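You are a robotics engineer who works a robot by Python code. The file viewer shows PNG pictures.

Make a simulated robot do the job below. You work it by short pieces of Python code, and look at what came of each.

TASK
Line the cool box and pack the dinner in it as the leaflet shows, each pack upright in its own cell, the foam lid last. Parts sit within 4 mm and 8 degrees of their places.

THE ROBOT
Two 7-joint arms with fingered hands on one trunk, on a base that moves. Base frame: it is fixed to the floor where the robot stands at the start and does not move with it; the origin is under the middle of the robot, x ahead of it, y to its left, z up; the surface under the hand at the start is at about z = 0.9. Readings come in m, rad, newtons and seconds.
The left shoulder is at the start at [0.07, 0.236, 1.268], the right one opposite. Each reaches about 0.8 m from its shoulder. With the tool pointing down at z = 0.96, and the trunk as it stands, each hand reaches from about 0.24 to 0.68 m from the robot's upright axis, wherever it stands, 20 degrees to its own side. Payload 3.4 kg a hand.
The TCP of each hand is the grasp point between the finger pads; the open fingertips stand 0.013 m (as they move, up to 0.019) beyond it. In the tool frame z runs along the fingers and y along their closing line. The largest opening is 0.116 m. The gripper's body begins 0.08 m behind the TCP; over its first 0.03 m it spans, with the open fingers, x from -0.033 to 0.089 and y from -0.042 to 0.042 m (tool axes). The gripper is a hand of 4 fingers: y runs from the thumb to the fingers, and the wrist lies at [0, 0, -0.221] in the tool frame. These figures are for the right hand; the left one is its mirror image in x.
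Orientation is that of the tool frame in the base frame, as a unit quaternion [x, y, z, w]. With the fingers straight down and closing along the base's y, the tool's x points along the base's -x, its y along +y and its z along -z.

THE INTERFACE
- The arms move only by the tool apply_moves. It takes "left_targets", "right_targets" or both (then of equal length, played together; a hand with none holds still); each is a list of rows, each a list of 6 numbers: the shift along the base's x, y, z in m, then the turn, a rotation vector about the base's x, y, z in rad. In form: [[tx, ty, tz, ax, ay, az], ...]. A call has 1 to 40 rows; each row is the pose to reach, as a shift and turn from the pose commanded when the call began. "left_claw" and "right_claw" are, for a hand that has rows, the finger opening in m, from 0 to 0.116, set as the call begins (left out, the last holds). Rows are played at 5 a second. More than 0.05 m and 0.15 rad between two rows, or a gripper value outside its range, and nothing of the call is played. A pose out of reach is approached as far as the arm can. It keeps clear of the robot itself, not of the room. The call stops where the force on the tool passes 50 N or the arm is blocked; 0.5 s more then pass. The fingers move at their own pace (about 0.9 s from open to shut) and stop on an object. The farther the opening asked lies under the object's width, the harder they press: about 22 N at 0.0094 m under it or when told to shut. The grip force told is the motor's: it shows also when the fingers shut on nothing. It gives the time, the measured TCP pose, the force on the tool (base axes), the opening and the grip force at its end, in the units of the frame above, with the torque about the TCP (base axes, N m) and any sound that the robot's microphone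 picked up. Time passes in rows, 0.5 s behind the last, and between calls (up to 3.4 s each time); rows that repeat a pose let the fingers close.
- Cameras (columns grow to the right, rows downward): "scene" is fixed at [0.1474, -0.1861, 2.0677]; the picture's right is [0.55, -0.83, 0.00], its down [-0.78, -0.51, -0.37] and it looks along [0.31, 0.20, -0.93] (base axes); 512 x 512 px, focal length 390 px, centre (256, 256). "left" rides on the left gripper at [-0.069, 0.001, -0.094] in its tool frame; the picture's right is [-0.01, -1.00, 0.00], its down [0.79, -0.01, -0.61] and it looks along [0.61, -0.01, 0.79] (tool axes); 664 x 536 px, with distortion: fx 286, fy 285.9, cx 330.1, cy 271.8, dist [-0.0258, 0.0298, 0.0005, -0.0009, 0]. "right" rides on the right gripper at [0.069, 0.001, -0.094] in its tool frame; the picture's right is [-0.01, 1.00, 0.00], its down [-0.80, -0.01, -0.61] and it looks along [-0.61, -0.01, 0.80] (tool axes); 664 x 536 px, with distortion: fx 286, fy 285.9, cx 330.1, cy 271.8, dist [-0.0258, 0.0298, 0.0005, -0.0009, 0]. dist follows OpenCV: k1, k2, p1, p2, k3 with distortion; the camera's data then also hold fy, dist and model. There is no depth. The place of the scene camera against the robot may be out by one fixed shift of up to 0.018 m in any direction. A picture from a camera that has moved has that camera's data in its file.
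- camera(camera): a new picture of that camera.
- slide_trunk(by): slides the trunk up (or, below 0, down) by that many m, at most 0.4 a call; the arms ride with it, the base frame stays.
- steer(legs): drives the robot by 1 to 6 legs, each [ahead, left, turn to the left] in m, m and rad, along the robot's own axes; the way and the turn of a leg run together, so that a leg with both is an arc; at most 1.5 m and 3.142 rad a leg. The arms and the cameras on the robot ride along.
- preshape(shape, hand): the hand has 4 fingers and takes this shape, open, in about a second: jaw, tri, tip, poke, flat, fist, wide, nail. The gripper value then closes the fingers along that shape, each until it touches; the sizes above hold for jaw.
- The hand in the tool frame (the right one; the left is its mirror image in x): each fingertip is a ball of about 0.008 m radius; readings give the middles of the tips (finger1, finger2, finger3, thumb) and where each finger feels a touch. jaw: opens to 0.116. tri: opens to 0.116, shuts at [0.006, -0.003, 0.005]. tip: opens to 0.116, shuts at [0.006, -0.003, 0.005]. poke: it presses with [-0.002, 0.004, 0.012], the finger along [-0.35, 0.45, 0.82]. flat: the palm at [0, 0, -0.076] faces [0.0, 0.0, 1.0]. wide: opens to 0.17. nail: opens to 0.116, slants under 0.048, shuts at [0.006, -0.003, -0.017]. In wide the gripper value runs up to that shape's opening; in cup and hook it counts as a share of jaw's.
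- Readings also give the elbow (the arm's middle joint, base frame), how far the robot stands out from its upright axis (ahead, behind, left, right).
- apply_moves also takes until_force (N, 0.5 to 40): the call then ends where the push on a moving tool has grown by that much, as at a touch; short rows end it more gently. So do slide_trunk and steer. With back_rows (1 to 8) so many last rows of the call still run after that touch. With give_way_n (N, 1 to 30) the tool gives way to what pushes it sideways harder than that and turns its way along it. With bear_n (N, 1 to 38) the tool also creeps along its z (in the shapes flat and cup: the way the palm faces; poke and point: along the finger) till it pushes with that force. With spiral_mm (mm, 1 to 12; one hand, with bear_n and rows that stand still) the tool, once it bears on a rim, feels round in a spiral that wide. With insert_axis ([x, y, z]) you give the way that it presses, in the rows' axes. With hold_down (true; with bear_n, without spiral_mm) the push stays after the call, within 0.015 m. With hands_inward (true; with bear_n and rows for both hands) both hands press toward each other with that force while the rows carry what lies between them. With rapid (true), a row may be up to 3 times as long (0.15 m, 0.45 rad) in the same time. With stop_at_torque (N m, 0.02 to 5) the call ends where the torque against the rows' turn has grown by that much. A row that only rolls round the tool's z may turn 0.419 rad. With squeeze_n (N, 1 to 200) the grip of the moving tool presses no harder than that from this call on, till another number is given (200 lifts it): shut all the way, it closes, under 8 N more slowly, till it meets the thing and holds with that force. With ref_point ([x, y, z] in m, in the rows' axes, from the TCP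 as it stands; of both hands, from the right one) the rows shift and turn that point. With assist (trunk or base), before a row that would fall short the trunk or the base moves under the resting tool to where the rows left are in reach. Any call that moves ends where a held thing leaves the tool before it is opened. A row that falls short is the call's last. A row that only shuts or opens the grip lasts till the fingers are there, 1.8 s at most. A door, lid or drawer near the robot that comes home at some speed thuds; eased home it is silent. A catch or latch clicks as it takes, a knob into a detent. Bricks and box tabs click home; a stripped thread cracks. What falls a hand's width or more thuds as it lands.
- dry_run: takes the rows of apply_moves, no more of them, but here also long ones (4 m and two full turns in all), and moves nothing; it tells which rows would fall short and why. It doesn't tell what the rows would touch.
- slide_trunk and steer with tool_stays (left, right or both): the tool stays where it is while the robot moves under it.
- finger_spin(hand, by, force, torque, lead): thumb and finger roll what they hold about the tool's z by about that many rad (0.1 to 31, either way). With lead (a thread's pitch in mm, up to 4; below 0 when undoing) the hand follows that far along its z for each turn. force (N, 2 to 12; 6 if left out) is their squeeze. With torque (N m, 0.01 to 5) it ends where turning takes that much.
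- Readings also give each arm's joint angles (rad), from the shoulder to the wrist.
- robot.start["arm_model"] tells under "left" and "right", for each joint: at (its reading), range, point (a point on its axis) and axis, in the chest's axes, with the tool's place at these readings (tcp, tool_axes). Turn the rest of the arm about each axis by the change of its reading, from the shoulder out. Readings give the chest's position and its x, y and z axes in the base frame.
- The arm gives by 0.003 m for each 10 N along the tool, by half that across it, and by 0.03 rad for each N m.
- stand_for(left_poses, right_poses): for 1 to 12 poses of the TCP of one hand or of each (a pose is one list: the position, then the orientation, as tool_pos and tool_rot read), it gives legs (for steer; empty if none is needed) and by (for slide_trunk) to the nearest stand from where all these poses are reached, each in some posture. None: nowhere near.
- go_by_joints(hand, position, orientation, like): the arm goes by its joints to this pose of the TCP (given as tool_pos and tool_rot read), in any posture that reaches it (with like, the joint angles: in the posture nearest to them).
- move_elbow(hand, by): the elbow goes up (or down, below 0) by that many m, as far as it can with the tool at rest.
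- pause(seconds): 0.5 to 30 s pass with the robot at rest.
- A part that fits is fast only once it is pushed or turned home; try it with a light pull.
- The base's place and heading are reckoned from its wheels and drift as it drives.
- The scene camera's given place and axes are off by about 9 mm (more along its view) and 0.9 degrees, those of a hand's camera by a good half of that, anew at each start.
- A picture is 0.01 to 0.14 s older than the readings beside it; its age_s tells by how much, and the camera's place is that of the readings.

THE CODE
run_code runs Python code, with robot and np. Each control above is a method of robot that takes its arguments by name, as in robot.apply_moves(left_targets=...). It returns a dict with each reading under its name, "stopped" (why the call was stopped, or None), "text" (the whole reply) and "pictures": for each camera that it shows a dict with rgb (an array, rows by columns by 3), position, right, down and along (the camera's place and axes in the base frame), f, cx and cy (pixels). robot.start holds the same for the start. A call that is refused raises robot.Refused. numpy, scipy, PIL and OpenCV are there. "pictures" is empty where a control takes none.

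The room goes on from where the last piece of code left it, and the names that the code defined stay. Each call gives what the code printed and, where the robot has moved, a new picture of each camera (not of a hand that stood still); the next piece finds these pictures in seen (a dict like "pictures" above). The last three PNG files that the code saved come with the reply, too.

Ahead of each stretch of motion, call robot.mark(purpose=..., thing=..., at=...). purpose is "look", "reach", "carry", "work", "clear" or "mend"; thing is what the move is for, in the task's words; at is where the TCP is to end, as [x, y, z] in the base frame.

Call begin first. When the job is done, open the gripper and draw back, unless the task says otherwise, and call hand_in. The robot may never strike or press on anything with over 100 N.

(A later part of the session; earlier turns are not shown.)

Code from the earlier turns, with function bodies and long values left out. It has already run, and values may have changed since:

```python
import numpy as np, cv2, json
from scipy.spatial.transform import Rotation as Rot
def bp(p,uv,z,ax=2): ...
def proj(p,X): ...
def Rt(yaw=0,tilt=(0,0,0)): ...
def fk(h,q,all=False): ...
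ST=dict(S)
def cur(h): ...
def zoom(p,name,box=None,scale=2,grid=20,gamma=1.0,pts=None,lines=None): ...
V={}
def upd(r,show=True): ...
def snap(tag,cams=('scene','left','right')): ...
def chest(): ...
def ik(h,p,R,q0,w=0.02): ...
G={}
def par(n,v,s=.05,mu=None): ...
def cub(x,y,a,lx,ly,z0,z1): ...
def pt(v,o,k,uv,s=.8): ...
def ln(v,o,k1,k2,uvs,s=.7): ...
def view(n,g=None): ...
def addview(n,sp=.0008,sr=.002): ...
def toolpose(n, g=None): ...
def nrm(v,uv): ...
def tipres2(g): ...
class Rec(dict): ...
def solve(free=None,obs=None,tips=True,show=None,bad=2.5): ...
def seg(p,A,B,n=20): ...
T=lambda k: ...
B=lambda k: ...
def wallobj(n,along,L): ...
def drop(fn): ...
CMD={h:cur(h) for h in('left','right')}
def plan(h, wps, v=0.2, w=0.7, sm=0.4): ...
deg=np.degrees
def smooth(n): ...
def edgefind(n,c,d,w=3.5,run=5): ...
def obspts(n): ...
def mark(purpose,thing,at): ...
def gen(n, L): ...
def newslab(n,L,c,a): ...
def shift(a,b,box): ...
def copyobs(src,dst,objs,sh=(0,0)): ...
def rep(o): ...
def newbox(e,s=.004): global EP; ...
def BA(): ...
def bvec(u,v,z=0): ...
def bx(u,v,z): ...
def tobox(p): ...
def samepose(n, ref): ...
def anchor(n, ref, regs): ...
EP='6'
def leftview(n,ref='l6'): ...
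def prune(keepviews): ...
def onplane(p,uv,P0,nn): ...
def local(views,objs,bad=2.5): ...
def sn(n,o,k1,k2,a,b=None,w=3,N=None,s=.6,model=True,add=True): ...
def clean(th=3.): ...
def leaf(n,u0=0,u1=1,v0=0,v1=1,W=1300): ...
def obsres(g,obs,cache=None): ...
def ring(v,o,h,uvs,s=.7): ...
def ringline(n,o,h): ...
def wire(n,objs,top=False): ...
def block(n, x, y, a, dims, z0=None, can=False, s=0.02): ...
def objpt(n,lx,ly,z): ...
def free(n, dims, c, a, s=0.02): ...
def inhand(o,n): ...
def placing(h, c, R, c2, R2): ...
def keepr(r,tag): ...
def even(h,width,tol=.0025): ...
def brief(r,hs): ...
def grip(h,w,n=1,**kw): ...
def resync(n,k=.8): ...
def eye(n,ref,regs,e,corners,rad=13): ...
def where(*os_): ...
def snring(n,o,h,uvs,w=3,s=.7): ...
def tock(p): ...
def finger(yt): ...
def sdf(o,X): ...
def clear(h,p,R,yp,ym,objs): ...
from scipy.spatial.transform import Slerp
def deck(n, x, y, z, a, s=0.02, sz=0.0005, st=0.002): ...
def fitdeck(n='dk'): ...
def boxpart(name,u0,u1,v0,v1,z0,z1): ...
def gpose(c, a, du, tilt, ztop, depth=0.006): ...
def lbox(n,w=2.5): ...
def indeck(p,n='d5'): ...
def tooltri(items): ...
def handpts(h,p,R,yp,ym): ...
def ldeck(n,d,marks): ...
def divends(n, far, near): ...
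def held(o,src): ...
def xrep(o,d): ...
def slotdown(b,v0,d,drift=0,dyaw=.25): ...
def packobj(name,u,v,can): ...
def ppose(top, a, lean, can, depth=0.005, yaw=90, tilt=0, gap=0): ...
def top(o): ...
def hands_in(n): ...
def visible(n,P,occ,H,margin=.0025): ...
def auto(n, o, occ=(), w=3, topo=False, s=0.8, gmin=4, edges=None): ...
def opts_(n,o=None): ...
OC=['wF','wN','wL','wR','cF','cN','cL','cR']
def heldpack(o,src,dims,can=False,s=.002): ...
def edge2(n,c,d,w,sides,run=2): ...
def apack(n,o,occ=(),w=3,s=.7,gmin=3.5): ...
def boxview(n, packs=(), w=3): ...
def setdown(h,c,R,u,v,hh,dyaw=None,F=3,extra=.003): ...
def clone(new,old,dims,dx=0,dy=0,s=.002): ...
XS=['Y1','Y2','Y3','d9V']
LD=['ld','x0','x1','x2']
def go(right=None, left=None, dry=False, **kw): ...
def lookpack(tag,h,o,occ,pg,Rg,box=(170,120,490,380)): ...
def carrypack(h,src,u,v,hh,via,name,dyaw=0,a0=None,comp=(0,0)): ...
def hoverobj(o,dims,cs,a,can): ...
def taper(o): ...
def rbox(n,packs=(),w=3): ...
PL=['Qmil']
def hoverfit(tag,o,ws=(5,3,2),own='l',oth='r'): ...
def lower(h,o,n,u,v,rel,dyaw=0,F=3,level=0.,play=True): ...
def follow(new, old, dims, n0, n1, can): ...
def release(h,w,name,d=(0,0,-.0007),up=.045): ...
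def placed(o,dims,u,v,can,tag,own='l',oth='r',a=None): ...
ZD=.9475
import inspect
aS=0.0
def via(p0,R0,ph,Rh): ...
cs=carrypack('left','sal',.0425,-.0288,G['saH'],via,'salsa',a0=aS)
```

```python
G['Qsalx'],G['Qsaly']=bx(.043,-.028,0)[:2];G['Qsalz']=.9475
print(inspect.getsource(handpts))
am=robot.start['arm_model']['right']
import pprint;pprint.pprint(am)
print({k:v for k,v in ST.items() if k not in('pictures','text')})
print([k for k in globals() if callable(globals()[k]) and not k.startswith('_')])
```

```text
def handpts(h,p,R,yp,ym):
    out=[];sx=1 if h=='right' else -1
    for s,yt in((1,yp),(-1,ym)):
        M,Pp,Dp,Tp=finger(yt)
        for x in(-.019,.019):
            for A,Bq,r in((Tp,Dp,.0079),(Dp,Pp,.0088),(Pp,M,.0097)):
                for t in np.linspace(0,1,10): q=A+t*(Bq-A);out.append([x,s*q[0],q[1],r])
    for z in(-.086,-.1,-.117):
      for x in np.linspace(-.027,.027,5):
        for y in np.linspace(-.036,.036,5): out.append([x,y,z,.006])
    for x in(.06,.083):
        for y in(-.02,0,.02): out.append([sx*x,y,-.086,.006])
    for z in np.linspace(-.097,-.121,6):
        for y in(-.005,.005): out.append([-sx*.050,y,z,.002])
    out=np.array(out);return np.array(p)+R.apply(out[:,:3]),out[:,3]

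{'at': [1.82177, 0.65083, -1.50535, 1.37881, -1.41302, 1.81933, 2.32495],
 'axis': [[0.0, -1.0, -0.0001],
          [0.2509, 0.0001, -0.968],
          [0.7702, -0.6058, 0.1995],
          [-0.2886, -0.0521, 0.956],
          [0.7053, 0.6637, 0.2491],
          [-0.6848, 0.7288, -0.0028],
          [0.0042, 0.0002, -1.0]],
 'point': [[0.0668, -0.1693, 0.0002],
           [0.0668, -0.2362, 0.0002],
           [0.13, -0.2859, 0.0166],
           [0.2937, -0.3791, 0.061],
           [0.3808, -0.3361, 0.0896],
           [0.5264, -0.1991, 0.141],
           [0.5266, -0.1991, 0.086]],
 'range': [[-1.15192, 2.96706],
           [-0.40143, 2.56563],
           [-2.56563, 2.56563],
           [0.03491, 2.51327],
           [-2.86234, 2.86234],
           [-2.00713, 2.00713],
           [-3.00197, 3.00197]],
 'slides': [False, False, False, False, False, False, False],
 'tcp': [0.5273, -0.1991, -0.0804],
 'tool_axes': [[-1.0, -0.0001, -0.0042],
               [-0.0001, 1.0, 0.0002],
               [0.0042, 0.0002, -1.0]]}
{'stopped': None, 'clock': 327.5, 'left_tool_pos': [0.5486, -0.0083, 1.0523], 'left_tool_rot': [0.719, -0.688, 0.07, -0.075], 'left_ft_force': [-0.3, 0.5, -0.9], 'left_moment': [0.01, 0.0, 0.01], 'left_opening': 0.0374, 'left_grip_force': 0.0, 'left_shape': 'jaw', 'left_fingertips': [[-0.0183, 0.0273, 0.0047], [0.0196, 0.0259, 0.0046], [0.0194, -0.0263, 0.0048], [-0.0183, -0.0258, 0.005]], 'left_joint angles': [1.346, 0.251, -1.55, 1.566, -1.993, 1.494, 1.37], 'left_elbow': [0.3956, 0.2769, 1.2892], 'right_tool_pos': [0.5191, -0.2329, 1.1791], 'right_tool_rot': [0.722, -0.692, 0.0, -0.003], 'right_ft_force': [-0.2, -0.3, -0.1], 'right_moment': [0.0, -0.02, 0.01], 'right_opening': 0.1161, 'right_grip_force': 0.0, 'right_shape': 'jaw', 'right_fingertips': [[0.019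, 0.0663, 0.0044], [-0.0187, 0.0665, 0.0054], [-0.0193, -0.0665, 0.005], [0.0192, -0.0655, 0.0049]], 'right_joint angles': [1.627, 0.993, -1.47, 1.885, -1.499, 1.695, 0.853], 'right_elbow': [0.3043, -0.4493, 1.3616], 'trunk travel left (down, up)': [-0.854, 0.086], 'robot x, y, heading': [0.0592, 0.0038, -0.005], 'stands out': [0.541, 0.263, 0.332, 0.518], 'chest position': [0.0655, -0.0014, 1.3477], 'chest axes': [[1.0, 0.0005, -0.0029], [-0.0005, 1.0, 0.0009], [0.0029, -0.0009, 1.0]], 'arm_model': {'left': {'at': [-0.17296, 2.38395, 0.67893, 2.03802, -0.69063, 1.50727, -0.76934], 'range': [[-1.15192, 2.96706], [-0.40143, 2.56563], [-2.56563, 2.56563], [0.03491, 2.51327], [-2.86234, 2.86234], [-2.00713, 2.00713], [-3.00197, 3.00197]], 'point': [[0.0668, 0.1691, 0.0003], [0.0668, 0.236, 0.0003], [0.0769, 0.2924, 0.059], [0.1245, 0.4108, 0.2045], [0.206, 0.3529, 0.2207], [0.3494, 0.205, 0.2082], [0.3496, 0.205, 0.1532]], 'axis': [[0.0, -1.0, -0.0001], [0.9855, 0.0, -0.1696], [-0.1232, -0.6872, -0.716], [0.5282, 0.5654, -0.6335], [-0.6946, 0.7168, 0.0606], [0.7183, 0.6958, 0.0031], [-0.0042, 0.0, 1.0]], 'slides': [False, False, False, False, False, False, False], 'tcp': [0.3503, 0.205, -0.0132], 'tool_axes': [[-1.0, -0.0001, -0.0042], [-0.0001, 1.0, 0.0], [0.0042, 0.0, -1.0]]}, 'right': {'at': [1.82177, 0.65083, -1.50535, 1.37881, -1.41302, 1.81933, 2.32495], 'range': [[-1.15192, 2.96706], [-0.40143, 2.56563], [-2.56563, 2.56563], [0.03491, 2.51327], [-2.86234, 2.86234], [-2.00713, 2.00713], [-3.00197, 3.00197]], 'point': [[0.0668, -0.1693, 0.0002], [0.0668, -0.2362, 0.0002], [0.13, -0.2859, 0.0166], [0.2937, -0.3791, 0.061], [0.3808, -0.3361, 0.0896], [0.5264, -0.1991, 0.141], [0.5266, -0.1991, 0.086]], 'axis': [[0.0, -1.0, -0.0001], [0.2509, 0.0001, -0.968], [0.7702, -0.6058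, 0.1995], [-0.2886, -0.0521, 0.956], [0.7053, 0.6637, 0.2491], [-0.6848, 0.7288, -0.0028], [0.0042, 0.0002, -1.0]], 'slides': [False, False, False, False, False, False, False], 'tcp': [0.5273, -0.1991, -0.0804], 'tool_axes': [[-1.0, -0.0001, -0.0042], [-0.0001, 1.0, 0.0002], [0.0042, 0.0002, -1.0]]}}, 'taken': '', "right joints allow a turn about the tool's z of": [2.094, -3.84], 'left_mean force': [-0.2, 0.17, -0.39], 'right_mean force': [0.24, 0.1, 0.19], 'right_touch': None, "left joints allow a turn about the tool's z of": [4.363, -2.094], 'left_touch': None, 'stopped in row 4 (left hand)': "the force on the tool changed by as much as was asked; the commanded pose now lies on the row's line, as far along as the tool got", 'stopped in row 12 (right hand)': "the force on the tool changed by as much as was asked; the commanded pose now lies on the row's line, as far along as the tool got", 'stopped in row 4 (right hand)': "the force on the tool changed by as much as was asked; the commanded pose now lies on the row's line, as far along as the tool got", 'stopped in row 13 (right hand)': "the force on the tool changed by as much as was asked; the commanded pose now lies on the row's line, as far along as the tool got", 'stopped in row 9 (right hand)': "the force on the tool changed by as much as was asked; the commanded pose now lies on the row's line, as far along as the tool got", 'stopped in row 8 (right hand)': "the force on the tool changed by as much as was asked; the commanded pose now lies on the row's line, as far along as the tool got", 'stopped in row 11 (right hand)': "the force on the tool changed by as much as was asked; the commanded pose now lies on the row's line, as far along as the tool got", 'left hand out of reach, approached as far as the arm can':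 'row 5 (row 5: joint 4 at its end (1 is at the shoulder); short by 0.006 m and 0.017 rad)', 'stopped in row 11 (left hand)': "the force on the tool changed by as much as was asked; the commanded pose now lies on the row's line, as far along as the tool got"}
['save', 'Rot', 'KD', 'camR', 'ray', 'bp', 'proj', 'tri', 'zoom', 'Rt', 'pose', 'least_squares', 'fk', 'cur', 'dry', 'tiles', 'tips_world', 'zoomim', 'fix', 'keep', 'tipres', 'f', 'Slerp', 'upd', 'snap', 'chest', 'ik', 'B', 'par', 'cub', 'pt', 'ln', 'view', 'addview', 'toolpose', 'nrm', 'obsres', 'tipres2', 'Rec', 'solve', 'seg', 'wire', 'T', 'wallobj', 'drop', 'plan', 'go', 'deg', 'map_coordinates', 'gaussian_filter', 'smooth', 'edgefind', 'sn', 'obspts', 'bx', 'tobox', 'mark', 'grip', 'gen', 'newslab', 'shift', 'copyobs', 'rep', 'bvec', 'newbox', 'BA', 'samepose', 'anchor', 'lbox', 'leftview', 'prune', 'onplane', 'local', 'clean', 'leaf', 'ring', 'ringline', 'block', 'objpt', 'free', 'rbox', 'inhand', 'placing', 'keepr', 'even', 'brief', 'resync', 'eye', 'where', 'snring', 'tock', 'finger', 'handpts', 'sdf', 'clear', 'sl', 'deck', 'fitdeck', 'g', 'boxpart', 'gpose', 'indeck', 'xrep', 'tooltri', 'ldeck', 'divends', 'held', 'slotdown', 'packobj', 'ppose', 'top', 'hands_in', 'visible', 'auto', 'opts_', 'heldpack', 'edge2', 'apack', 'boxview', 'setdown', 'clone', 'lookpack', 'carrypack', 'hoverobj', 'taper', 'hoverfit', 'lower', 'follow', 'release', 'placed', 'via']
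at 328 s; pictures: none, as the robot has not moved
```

```python
# search: hand inclined by al toward azimuth az (direction in which the wrist lies, from +u), roll rho of the closing line against the horizontal
def canpose(topc,al,az,rho,depth,r=.0305,gap=0.):
    # al: inclination; az: azimuth of the wrist; rho: 0 = closing line horizontal, camera on the low side; 180 = camera on the high side
    R=Rot.from_euler('z',az,degrees=True)*Rot.from_euler('y',al,degrees=True)*Rt(180+rho)
    ys=[];tips=[]
    for s in(1,-1):
        for x in(-.019,.019):
            a=R.apply([x,0,0])[:2];b=R.apply([0,s,0])[:2]
            A,B_,C=b@b,2*a@b,a@a-r*r;y=(-B_+np.sqrt(B_*B_-4*A*C))/(2*A);ys.append(y);tips.append(R.apply([x,s*y,0]))
    tips=np.array(tips);mid=np.array(topc)-[0,0,depth+tips[:,2].max()]
    return mid-R.apply([0,0,.0048]),R,np.array(ys),tips[:,2].max()-tips[:,2].min()
p,R,ys,sp=canpose([0,0,0],23,180,0,.004);print(p,R.apply([0,0,1]),R.apply([1,0,0]),ys,sp)
```

```text
[-0.0019  0.     -0.007 ] [ 0.3907 -0.     -0.9205] [-0.9205  0.     -0.3907] [0.025 0.025 0.025 0.025] 0.014847782882592406
at 328 s; pictures: none, as the robot has not moved
```

```python
def handpts4(h,p,R,ys):
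    X1,r=handpts(h,p,R,ys[0],ys[2]);X2,_=handpts(h,p,R,ys[1],ys[3])
    X=X1.copy();X[30:60]=X2[30:60];X[90:120]=X2[90:120];return X,r
def clear4(h,p,R,ys,objs):
    X,r=handpts4(h,p,R,ys);return {o:round(float((sdf(o,X)-r).min()*1000),1) for o in objs}
tc=bx(-.0428,.0295,ZD+G['coH'])
res=[]
for al in(21,24,27):
    best=[]
    for az in range(0,360,15):
        for rho in range(0,360,15):
            p,R,ys,sp=canpose(tc,al,az+deg(BA()),rho,.0045)
            c=clear4('right',p,R,ys+.0035,OC+LD+PL);m=min(c.values())
            best.append((m,az,rho,round(sp*1000),min(c,key=c.get)))
    best.sort(reverse=True);print(al,best[:10]);print('   az180:',[b for b in best if b[1]==180 and b[2] in(0,180)])
for zs in(1.348,1.27,1.22,1.19,1.16):
    row=[]
    for al in(18,21,24,27,30,33):
        p,R,ys,sp=canpose(top('cor'),al,177,0,.0045);w=p-R.apply([0,0,.221]);row.append(round(np.linalg.norm(w-[.132,-.2376,zs]),3))
    print(zs,row)
q=np.array(ST['right_joint angles']);q[3]=.035;pts=fk('right',q,True)[2];print('max reach',np.linalg.norm(pts[5]-pts[1]))
for e in(.2,.3,.4,.5,.6,.7): q[3]=e;pts=fk('right',q,True)[2];print(e,round(np.linalg.norm(pts[5]-pts[1]),4),end='; ')
```

```text
21 [(2.3, 0, 210, 21, 'x1'), (2.3, 0, 30, 21, 'x1'), (2.2, 15, 195, 18, 'x2'), (2.2, 15, 15, 18, 'x2'), (2.1, 345, 345, 18, 'x1'), (2.1, 345, 165, 18, 'x1'), (1.7, 0, 330, 21, 'x2'), (1.7, 0, 150, 21, 'x2'), (1.6, 30, 180, 14, 'x2'), (1.6, 30, 0, 14, 'x2')]
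   az180: [(1.0, 180, 180, 14, 'wN'), (1.0, 180, 0, 14, 'wN')]
24 [(0.6, 15, 195, 20, 'x2'), (0.6, 15, 15, 20, 'x2'), (0.4, 345, 345, 20, 'x1'), (0.4, 345, 165, 20, 'x1'), (0.2, 0, 210, 24, 'x1'), (0.2, 0, 30, 24, 'x1'), (-0.1, 330, 345, 20, 'Qmil'), (-0.1, 330, 165, 20, 'Qmil'), (-0.1, 30, 195, 20, 'Qmil'), (-0.1, 30, 180, 15, 'x2')]
   az180: [(-1.6, 180, 180, 15, 'wN'), (-1.6, 180, 0, 15, 'wN')]
27 [(-1.1, 15, 195, 23, 'x2'), (-1.1, 15, 15, 23, 'x2'), (-1.3, 345, 345, 23, 'x1'), (-1.3, 345, 165, 23, 'x1'), (-1.7, 30, 180, 17, 'x2'), (-1.7, 30, 0, 17, 'x2'), (-1.9, 0, 210, 27, 'x1'), (-1.9, 0, 30, 27, 'x1'), (-2.0, 330, 180, 17, 'x1'), (-2.0, 330, 0, 17, 'x1')]
   az180: [(-4.1, 180, 180, 17, 'wN'), (-4.1, 180, 0, 17, 'wN')]
1.348 [np.float64(0.622), np.float64(0.613), np.float64(0.604), np.float64(0.596), np.float64(0.588), np.float64(0.581)]
1.27 [np.float64(0.605), np.float64(0.595), np.float64(0.585), np.float64(0.576), np.float64(0.567), np.float64(0.559)]
1.22 [np.float64(0.6), np.float64(0.589), np.float64(0.579), np.float64(0.568), np.float64(0.559), np.float64(0.55)]
1.19 [np.float64(0.598), np.float64(0.587), np.float64(0.576), np.float64(0.566), np.float64(0.556), np.float64(0.547)]
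1.16 [np.float64(0.598), np.float64(0.587), np.float64(0.576), np.float64(0.565), np.float64(0.555), np.float64(0.545)]
max reach 0.5778900595902337
0.2 0.5798; 0.3 0.5791; 0.4 0.5769; 0.5 0.5733; 0.6 0.5682; 0.7 0.5618;
at 328 s; pictures: none, as the robot has not moved
```

```python
def cornplace(al,back,depth=.0045,u=-.0428,v=.0295):
    tc=bx(u,v,ZD+G['coH']);p,R,ys,sp=canpose(tc,al,180+deg(BA()),0,depth)
    piv=bx(u+.0225,v,ZD);D=Rot.from_rotvec(np.radians(back)*bvec(0,1,0))
    return piv+D.apply(p-piv),D*R,ys
for al,back in((25,0),(25,2),(25,3),(25,4),(25,5),(26,4),(26,5),(26,6)):
    p,R,ys=cornplace(al,back)
    print(al,back,np.round(R.apply([0,0,1]),3),{k:x for k,x in clear4('right',p,R,ys,OC+LD+PL).items() if x<12},{k:x for k,x in clear4('right',p,R,ys+.008,OC+LD+PL).items() if x<12})
ch0=list(ST['chest position'])
def ikz(h,p,R,q0,zs):
    ST['chest position']=[ch0[0],ch0[1],zs]
    try: return ik(h,p,R,np.array(q0))
    finally: ST['chest position']=ch0
for zs in(1.20,1.23):
    q=ST['left_joint angles'];print('shoulder',zs)
    for name,p,R in(('eye',(0.48,0.24,1.15),Rt(92.75)),('cream',)+ppose(top('cre'),G['crea'],-16,False)[:2],('high',(0.43,0.25,1.118),ppose(top('cre'),BA(),-16,False)[1]),('bean hi',bx(-.043,-.0875,1.118),ppose(top('cre'),BA(),-13,True)[1]),('bean',bx(-.043,-.0875,1.0),ppose(top('cre'),BA(),-13,True)[1])):
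        q,e,el=ikz('left',p,R,q,zs);print('  ',name,np.round(q,2),round(e*1000,1),np.round(el,3))
    q=ST['right_joint angles']
    for name,p,R in(('pre',(0.70,-0.27,1.02),canpose(top('cor'),25,177,0,.0045)[1]),('corn',)+canpose(top('cor'),25,177,0,.0045)[:2],('hi',(0.5,-0.1,1.11),cornplace(25,4)[1]),('hi2',bx(-.043,.03,1.11),cornplace(25,4)[1]),('place',)+cornplace(25,4)[:2]):
        q,e,el=ikz('right',p,R,q,zs);print('  ',name,np.round(q,2),round(e*1000,1),np.round(el,3))
```

```text
25 0 [ 0.422  0.021 -0.906] {'wN': -2.2, 'cN': 3.6, 'x1': -1.0, 'x2': -1.1} {'wN': -2.5, 'cN': 3.7, 'x1': -1.0, 'x2': -0.8}
25 2 [ 0.39   0.019 -0.921] {'wN': 1.0, 'cN': 7.6, 'x1': 0.3, 'x2': 0.2} {'wN': 0.9, 'cN': 7.6, 'x1': 0.4, 'x2': 0.5}
25 3 [ 0.374  0.018 -0.927] {'wN': 2.6, 'cN': 9.6, 'x1': 1.0, 'x2': 0.8} {'wN': 2.6, 'cN': 9.5, 'x1': 1.0, 'x2': 1.2}
25 4 [ 0.358  0.017 -0.934] {'wN': 4.2, 'cN': 11.4, 'x1': 1.6, 'x2': 1.5} {'wN': 4.3, 'cN': 11.4, 'x1': 1.6, 'x2': 1.8}
25 5 [ 0.342  0.017 -0.94 ] {'wN': 5.9, 'x1': 2.2, 'x2': 2.1} {'wN': 6.0, 'x1': 2.2, 'x2': 2.4}
26 4 [ 0.374  0.018 -0.927] {'wN': 3.4, 'cN': 10.4, 'x1': 1.0, 'x2': 0.9} {'wN': 3.4, 'cN': 10.3, 'x1': 1.1, 'x2': 1.2}
26 5 [ 0.358  0.017 -0.934] {'wN': 5.0, 'x1': 1.6, 'x2': 1.5} {'wN': 5.1, 'x1': 1.7, 'x2': 1.8}
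26 6 [ 0.342  0.017 -0.94 ] {'wN': 6.7, 'x1': 2.2, 'x2': 2.1} {'wN': 6.8, 'x1': 2.3, 'x2': 2.4}
shoulder 1.2
   eye [ 1.72  0.99 -1.2   1.88 -1.32  2.01  1.01] 0.0 [0.302 0.448 1.237]
   cream [ 1.43  1.57 -1.5   1.88 -1.49  1.77  0.36] 0.0 [0.161 0.508 1.199]
   high [ 1.81  1.06 -1.44  1.9  -1.1   2.01  1.02] 0.0 [0.285 0.459 1.241]
   bean hi [ 1.84 -0.01 -1.48  1.2  -1.13  1.8   1.33] 0.0 [0.395 0.204 1.275]
   bean [ 1.65  0.03 -1.62  1.32 -1.26  1.6   1.33] 0.0 [0.406 0.214 1.222]
   pre [ 1.51  0.8  -1.42  1.42 -1.9   1.33  2.25] 0.0 [ 0.343 -0.415  1.191]
   corn [ 1.46  0.32 -1.39  0.51 -1.85  1.13  1.83] 0.0 [ 0.4   -0.296  1.175]
   hi [ 1.72  0.7  -1.33  2.1  -1.66  1.72  2.9 ] 0.0 [ 0.356 -0.392  1.24 ]
   hi2 [ 2.58  0.05 -2.05  1.85 -0.98  1.04  3.  ] 0.0 [ 0.289 -0.227  1.425]
   place [ 2.68 -0.29 -2.33  1.93 -0.8   0.57  3.  ] 0.0 [ 0.264 -0.141  1.421]
shoulder 1.23
   eye [ 1.61  1.01 -1.17  1.94 -1.38  1.97  1.01] 0.0 [0.299 0.452 1.249]
   cream [ 1.31  1.56 -1.46  1.87 -1.52  1.68  0.36] 0.0 [0.164 0.508 1.225]
   high [ 1.65  1.08 -1.35  1.95 -1.18  1.99  1.02] 0.0 [0.285 0.462 1.249]
   bean hi [ 1.72  0.   -1.43  1.25 -1.24  1.8   1.36] 0.0 [0.402 0.207 1.276]
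   bean [ 1.54  0.03 -1.58  1.32 -1.38  1.61  1.34] 0.0 [0.406 0.215 1.221]
   pre [ 1.45  0.81 -1.42  1.42 -1.94  1.28  2.27] 0.0 [ 0.341 -0.415  1.209]
   corn [ 1.41  0.28 -1.38  0.44 -1.87  1.07  1.8 ] 0.0 [ 0.4   -0.287  1.192]
   hi [ 1.63  0.71 -1.34  2.14 -1.75  1.7   2.91] 0.0 [ 0.357 -0.394  1.249]
   hi2 [ 1.35  0.1  -1.12  1.88 -2.06  2.01  3.  ] 8.1 [ 0.403 -0.238  1.182]
   place [ 1.06  0.12 -1.23  1.93 -2.39  1.94  3.  ] 0.0 [ 0.376 -0.244  1.103]
at 328 s; pictures: none, as the robot has not moved
```

```python
def cornplace(al,az,rho,back,depth=.0045,u=-.0428,v=.0295):
    A=az+deg(BA());tc=bx(u,v,ZD+G['coH']);p,R,ys,sp=canpose(tc,al,A,rho,depth)
    w=np.array([np.cos(np.radians(A)),np.sin(np.radians(A)),0]);piv=bx(u,v,ZD)-.0225*w;D=Rot.from_rotvec(np.radians(back)*np.cross(w,[0,0,1]))
    return piv+D.apply(p-piv),D*R,ys
for az in list(range(180,390,15)):
    row=[]
    for rho in(-45,-30,-15,0,15,30,45):
        p,R,ys=cornplace(25,az,rho,4);c=clear4('right',p,R,ys+.004,OC+LD+PL);row.append(f'{min(c.values()):5.1f}{min(c,key=c.get):4s}')
    print(az,' '.join(row))
zoom(V['s77'],'a.png',(250,120,512,380),scale=5,grid=20,gamma=.7)
zoom(V['r87'],'b.png',(0,0,260,330),scale=4,grid=20,gamma=.8)
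```

```text
180 -14.1wN   -14.6wN    -8.8wN     1.4x1    -8.8wN   -14.6wN   -14.1wN  
195 -14.2wN    -9.1wN    -3.7x1    -5.3wN   -14.6wN   -14.2wN   -14.7wN  
210  -8.6wN    -7.9x1    -4.7wN   -11.2wN   -14.7wN   -14.3wN   -14.3wN  
225  -9.0x1    -7.9x1   -10.3wN   -14.4wN   -14.3wN   -14.3wN   -14.7wN  
240  -8.2x1    -9.2wN   -13.4wN   -14.5wN   -14.5wN   -14.8wN   -15.1wN  
255  -7.4x1   -12.0wN   -14.8wN   -14.8wN   -14.8wN   -14.6wN   -14.4wN  
270  -9.8wN   -12.8wN   -13.0wN   -11.4wN   -11.5wN   -13.8wN   -13.3wN  
285 -10.0wN   -10.9wN    -9.5wN    -8.1wN   -10.5wN   -10.2wN    -7.4x1  
300  -8.8wN    -6.7wN    -7.3wN    -8.0wN    -7.0wN    -7.2x1    -8.2x1  
315  -4.0wN    -6.3wN    -6.8wN    -4.8wN    -3.6x1    -7.9x1    -9.0x1  
330  -5.3wN    -5.9wN    -3.6wN     1.0wN    -3.7x1    -7.9x1    -5.9x1  
345  -5.1wN    -2.9wN     1.0wN     1.4x1    -3.7x1    -5.0x1    -0.1x1  
360  -2.6wN     0.3x2    -3.1x2     1.4x1    -2.8x1     0.9x1    -2.6wN  
375  -0.7x2    -5.5x2    -3.7x2     1.5x2     1.0wN    -2.9wN    -5.1wN
at 328 s; pictures: a.png, b.png
```

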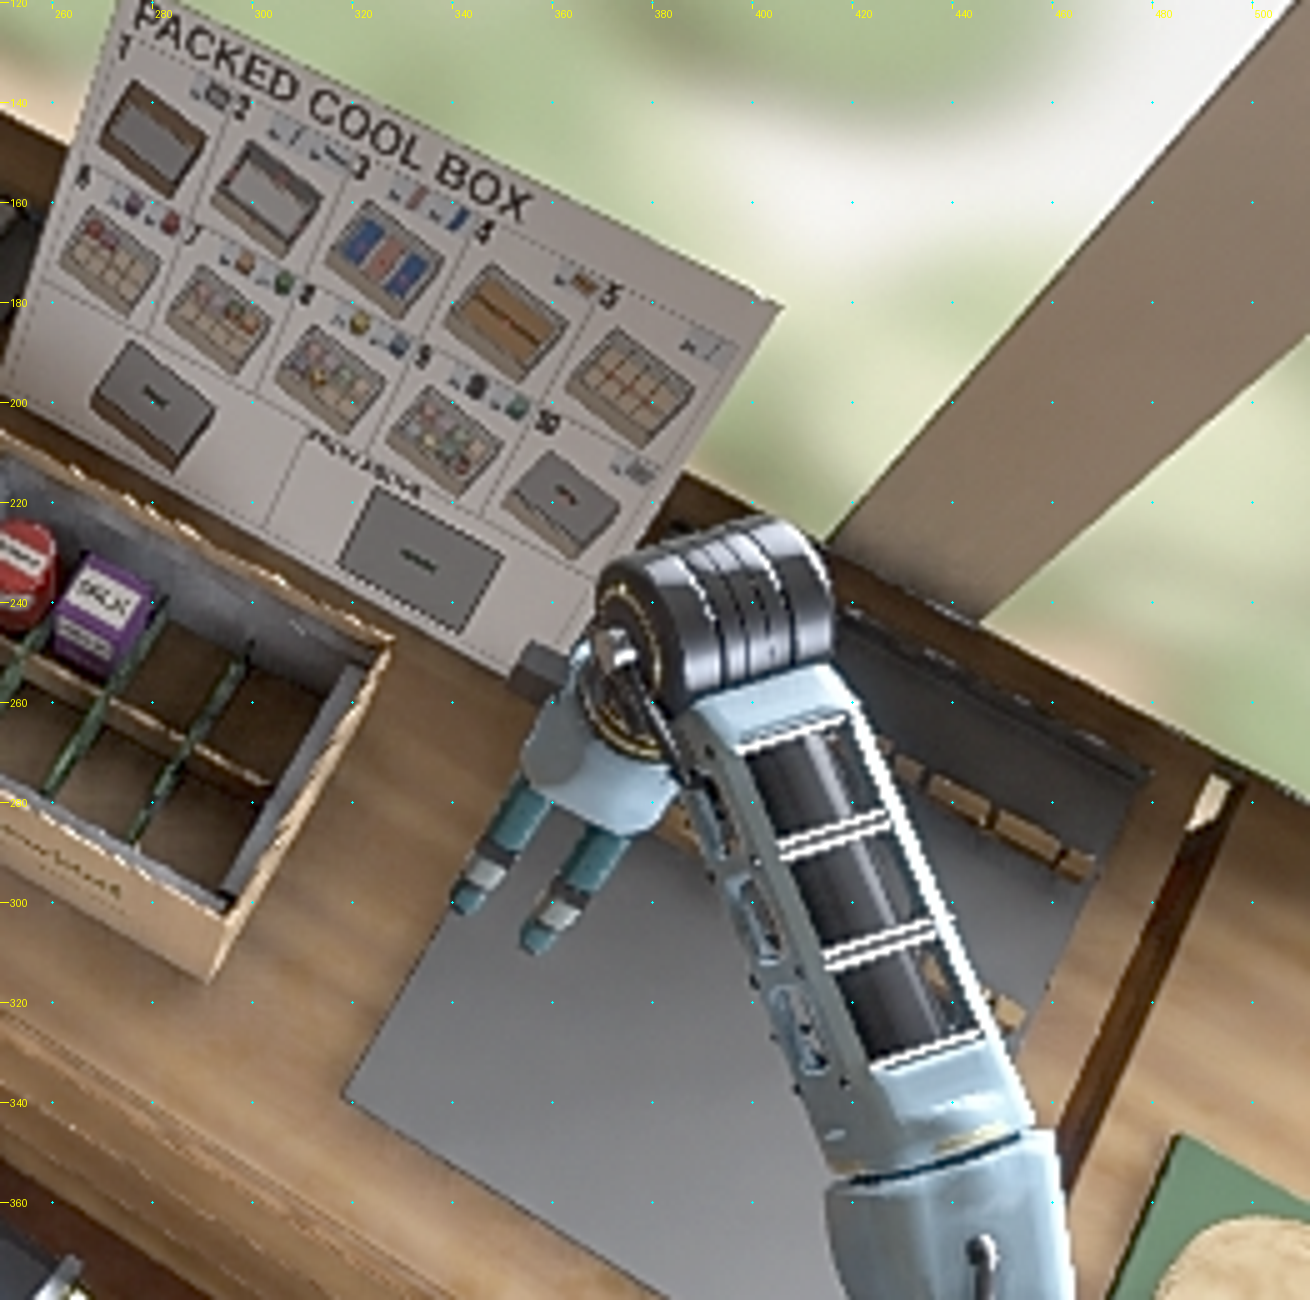

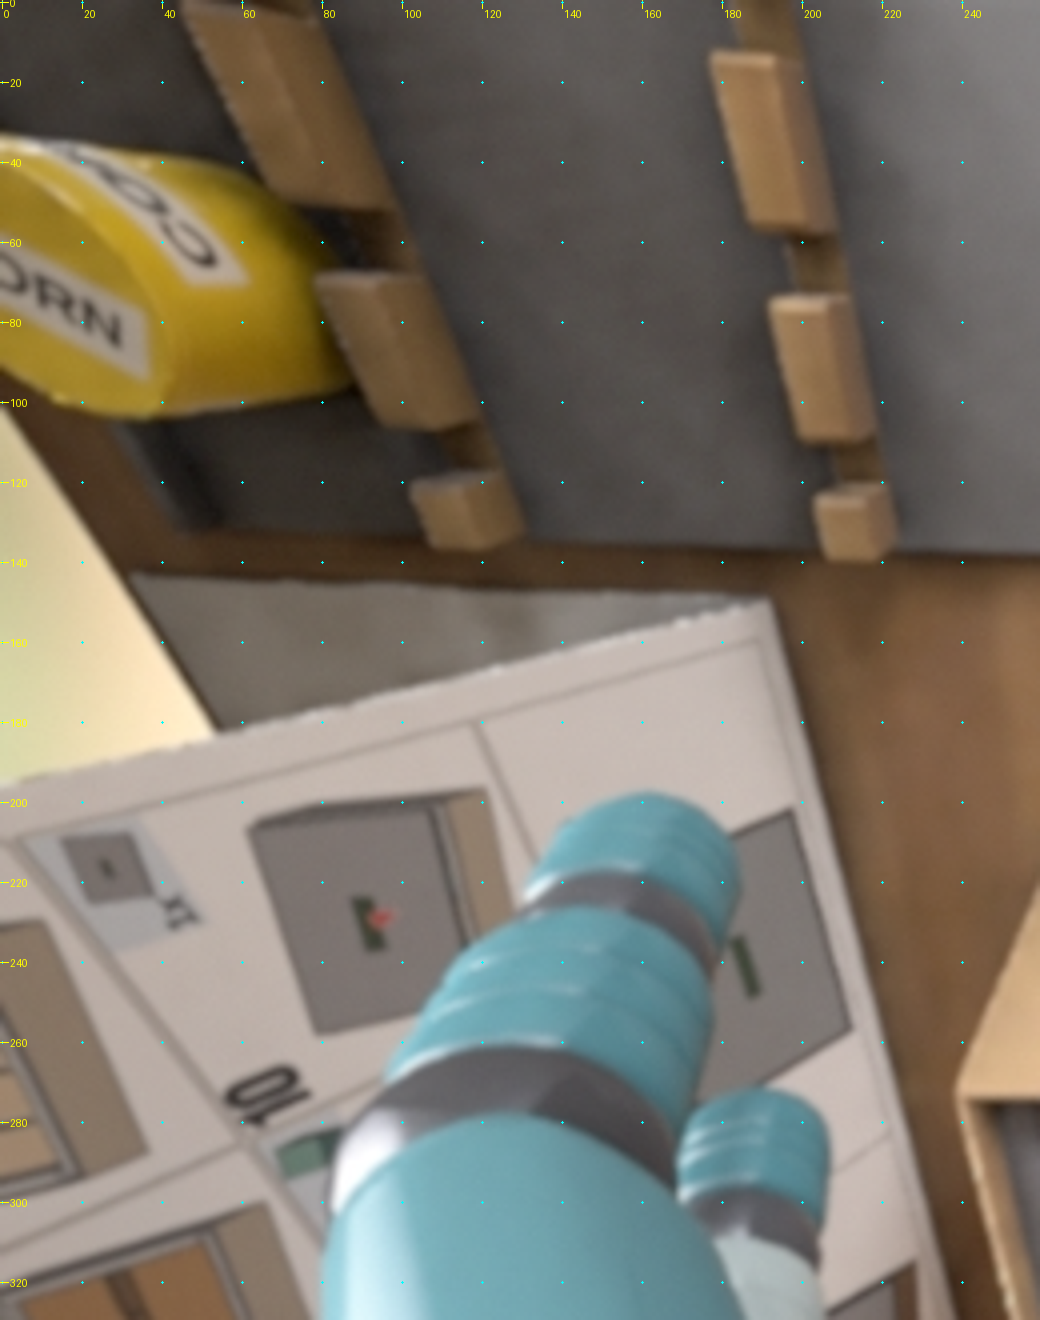

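```python
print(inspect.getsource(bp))
p=view('r87')
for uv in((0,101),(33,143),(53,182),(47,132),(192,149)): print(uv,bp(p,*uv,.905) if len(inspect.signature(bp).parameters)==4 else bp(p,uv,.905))
p=V['s77']
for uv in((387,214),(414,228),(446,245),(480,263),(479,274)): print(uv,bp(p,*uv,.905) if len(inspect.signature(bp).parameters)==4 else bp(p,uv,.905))
print(np.round(proj(V['s77'],np.array([[.7987,-.2741,.971],[.5073,.0183,1.036]])),1))
```

```text
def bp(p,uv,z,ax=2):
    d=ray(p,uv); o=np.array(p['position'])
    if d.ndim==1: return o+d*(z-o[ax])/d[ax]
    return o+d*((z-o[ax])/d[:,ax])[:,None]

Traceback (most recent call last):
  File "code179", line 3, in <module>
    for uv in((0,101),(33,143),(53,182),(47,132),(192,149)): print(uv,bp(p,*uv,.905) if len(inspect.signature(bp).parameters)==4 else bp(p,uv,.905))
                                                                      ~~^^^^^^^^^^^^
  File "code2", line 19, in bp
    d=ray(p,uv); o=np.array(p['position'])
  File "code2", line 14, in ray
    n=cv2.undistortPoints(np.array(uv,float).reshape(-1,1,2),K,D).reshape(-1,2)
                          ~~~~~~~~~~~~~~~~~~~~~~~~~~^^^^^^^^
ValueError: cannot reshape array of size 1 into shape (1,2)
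at 328 s; pictures: none, as the robot has not moved
```

```python
p=view('r87')
for uv in((0,101),(33,143),(53,182),(47,132),(192,149)): print(uv,np.round(bp(p,uv,.905),3))
try: p=view('s77')
except Exception as e: p=V['s77'];print(e)
for uv in((387,214),(414,228),(446,245),(480,263),(479,274)): print(uv,np.round(bp(p,uv,.905),3))
print(np.round(proj(p,np.array([[.7987,-.2741,.971],bx(.0995,-.134,1.036)])),1))
```

```text
(0, 101) [ 0.885 -0.238  0.905]
(33, 143) [ 0.878 -0.197  0.905]
(53, 182) [ 0.883 -0.15   0.905]
(47, 132) [ 0.855 -0.211  0.905]
(192, 149) [ 0.69  -0.201  0.905]
(387, 214) [ 0.891 -0.207  0.905]
(414, 228) [ 0.894 -0.305  0.905]
(446, 245) [ 0.896 -0.419  0.905]
(480, 263) [ 0.899 -0.536  0.905]
(479, 274) [ 0.861 -0.547  0.905]
[[399.7 236.8]
 [328.3 247.5]]
at 328 s; pictures: none, as the robot has not moved
```

```python
AL=25.5;DT=.14
pc,Rc,ysc,sp=canpose(top('cor'),AL,179,180,.0045);print(pc,Rc.as_euler('ZYX',degrees=True),Rc.apply([1,0,0]))
q=ST['right_joint angles'];pp,Rp,_=cornplace(AL,180,180,4.5)
for name,p,R in(('mid',(0.64,-0.275,1.04),Rc),('corn',pc,Rc),('hi',(0.52,-0.1,1.11),Rp),('hi2',bx(-.043,.03,1.11),Rp),('place',pp,Rp)):
    q,e,el=ikz('right',p,R,q,ch0[2]-DT);print('  ',name,np.round(q,2),round(e*1000,1),np.round(el,3))
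pk,Rk,y=ppose(top('cre'),G['crea'],-16,False,depth=.0055);print(pk)
for nm,v_,can,ln_,rel in(('cream',.0875,False,-16,.047),('cheese',-.029,False,-16,.047),('bean',-.0875,True,-13,.037)):
    p,R,y=ppose(bx(-.043,v_,ZD+(.0611 if can else .064)),BA(),ln_,can);print(nm,{k:x for k,x in clear('left',p,R,rel/2+.008,rel/2+.008,OC+LD+PL).items() if x<12})
resync('l87',.6)
p0,R0=CMD['left'];sl=Slerp([0,1],Rot.concatenate([R0,Rk]))
WL=[(p0+[-.004,.01,.035],R0,.12),((0.48,0.22,1.125),sl(.5),.25),(pk+[0,0,.05+DT],Rk,.22)]
WR=[((0.64,-0.275,1.04+DT),Rc,.12)]
go(left=WL,right=WR,dry=True)
```

```text
[ 0.7967 -0.2741  0.9628] [ -1.  -25.5 180. ] [ 0.9024 -0.0158  0.4305]
   mid [ 1.65  1.02 -1.58  1.75 -1.83  1.3  -0.79] 0.0 [ 0.3   -0.455  1.221]
   corn [ 1.48  0.34 -1.52  0.53 -1.73  1.07 -1.33] 0.0 [ 0.399 -0.302  1.184]
   hi [ 1.8   0.7  -1.46  2.03 -1.65  1.62 -0.29] 0.0 [ 0.354 -0.391  1.263]
   hi2 [ 1.85  0.19 -1.46  1.86 -1.63  1.66  0.05] 0.0 [ 0.395 -0.261  1.287]
   place [ 1.7   0.19 -1.66  1.93 -1.84  1.51  0.14] 0.0 [ 0.405 -0.261  1.239]
[0.3969 0.4392 0.9647]
cream {'wN': -0.3, 'wL': 2.3, 'cN': 9.8, 'ld': 5.6, 'x2': 3.4, 'Qtom': 6.5}
cheese {'wN': -0.3, 'cN': 9.8, 'ld': 5.6, 'x0': 2.4, 'x1': 3.4, 'Qsal': 6.2}
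bean {'wN': 0.9, 'wR': 2.4, 'cN': 9.4, 'ld': 10.6, 'x0': 5.9, 'Qnoo': 6.2}
resync left [-0.8  1.9  1.5] [ 0.21 -0.06 -0.01]
14 ['every row is in reach']
at 328 s; pictures: scene
```

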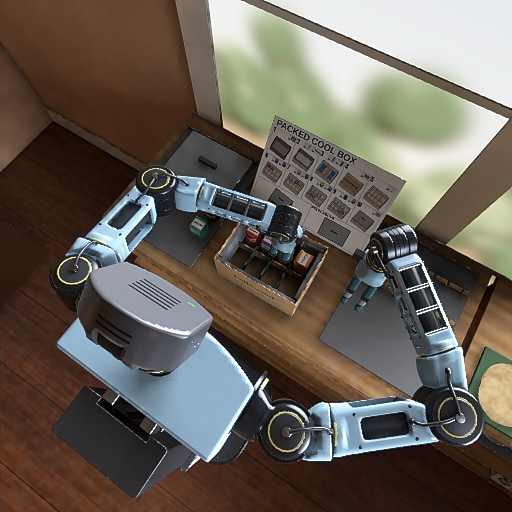

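```python
mark('reach','corn',pc)
go(left=WL,right=WR,lc=.054,rc=.058)
r=robot.slide_trunk(by=-DT);upd(r,False);brief(r,['left','right'])
print(ST['chest position'],ST['left_elbow'],ST['right_elbow'])
old=dict(CMD)
for h in('left','right'):
    CMD[h]=(old[h][0]-[0,0,DT],old[h][1]);print(h,np.round((cur(h)[0]-CMD[h][0])*1000,1))
snap('88')
```

```text
t=331.7 stopped=None
 r pos [ 0.6377 -0.2763  1.1808] ypr [178.6  25.1  -0.5] F [0.6, -0.7, 0.0] open 0.0586 grip 0.1 touch None
 l pos [0.3957 0.4375 1.1535] ypr [92.3  0.  15.9] F [-0.7, 0.2, 0.8] open 0.0534 grip 0.0 touch None
  r meas-cmd mm [-2.3 -1.3  0.8] deg [ 0.51  0.43 -0.18]
  l meas-cmd mm [-1.2 -1.7 -1.2] deg [-0.   -0.06 -0.25]
t=334.1 stopped=None
 l pos [0.3974 0.4374 1.0142] ypr [92.3  0.  15.8] F [-0.3, -0.2, 0.4] open 0.0534 grip 0.1 touch None
 r pos [ 0.6392 -0.2752  1.0409] ypr [178.7  25.1  -0.5] F [0.2, 0.5, 0.0] open 0.0586 grip 0.0 touch None
[0.0637, 0.0021, 1.2091] [0.1581, 0.5111, 1.2099] [0.2976, -0.4568, 1.2173]
left [ 0.5 -1.8 -0.5]
right [-0.8 -0.2  0.9]
at 334 s; pictures: scene, right, left
```

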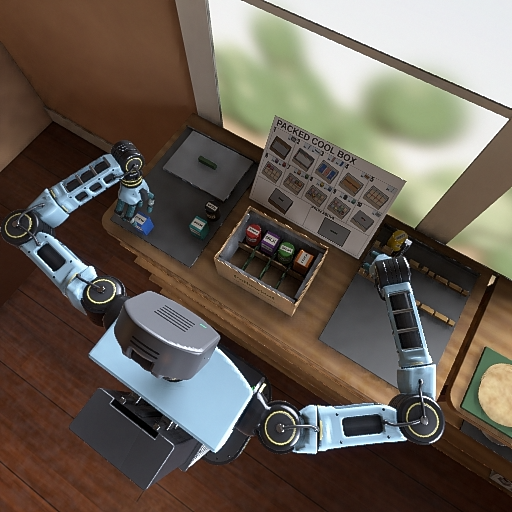

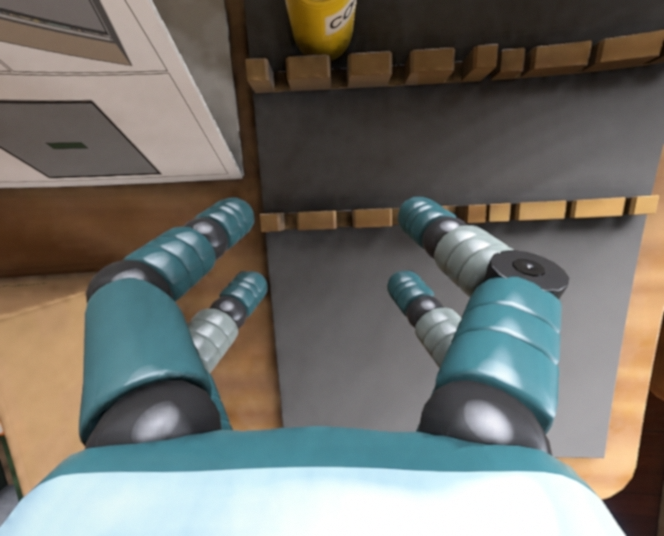

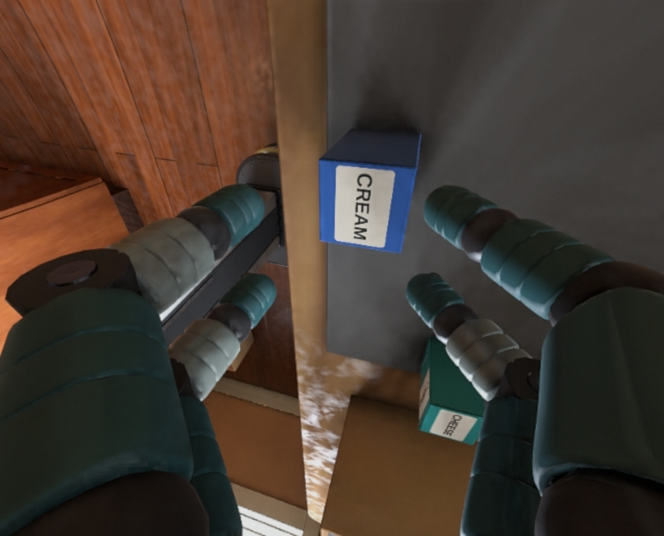

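```python
pre=pc+[-.022,0,.032]
print(go(right=[(pre,Rc,.15),(pc,Rc,.05)],dry=True))
go(right=[(pre,Rc,.15)])
snap('89',('right','scene'));addview('r89',.0013)
for w in(8,5,3,2):
    c=apack('r89','cor',[],w=w);local(['r89'],['cor'])
tp,TR=toolpose('r89');print(c,tp,CMD['right'][0],ST['right_joint angles'])
zoom(V['r89'],'a.png',(170,20,490,320),scale=3.6,grid=0,gamma=.7,lines=wire('r89',['cor']),pts=opts_('r89'))
```

```text
11 ['every row is in reach']
True
t=336.0 stopped=None
 r pos [ 0.772  -0.2762  0.9939] ypr [178.5  25.1  -0.6] F [-0.2, -0.4, 0.9] open 0.0586 grip 0.0 touch None
  r meas-cmd mm [-2.7 -2.1 -0.9] deg [ 0.53  0.43 -0.29]
rms 0.34 n 8
corx=0.7977(1.3) cory=-0.2737(1.3)
rms 0.33 n 8
corx=0.7977(1.3) cory=-0.2737(1.3)
rms 0.33 n 8
corx=0.7977(1.3) cory=-0.2737(1.3)
rms 0.33 n 8
corx=0.7977(1.3) cory=-0.2737(1.3)
24 [ 0.7735 -0.2739  0.9893] [ 0.7747 -0.2741  0.9948] [1.525, 0.538, -1.518, 0.881, -1.778, 1.157, -1.169]
at 336 s; pictures: scene, right, a.png
```

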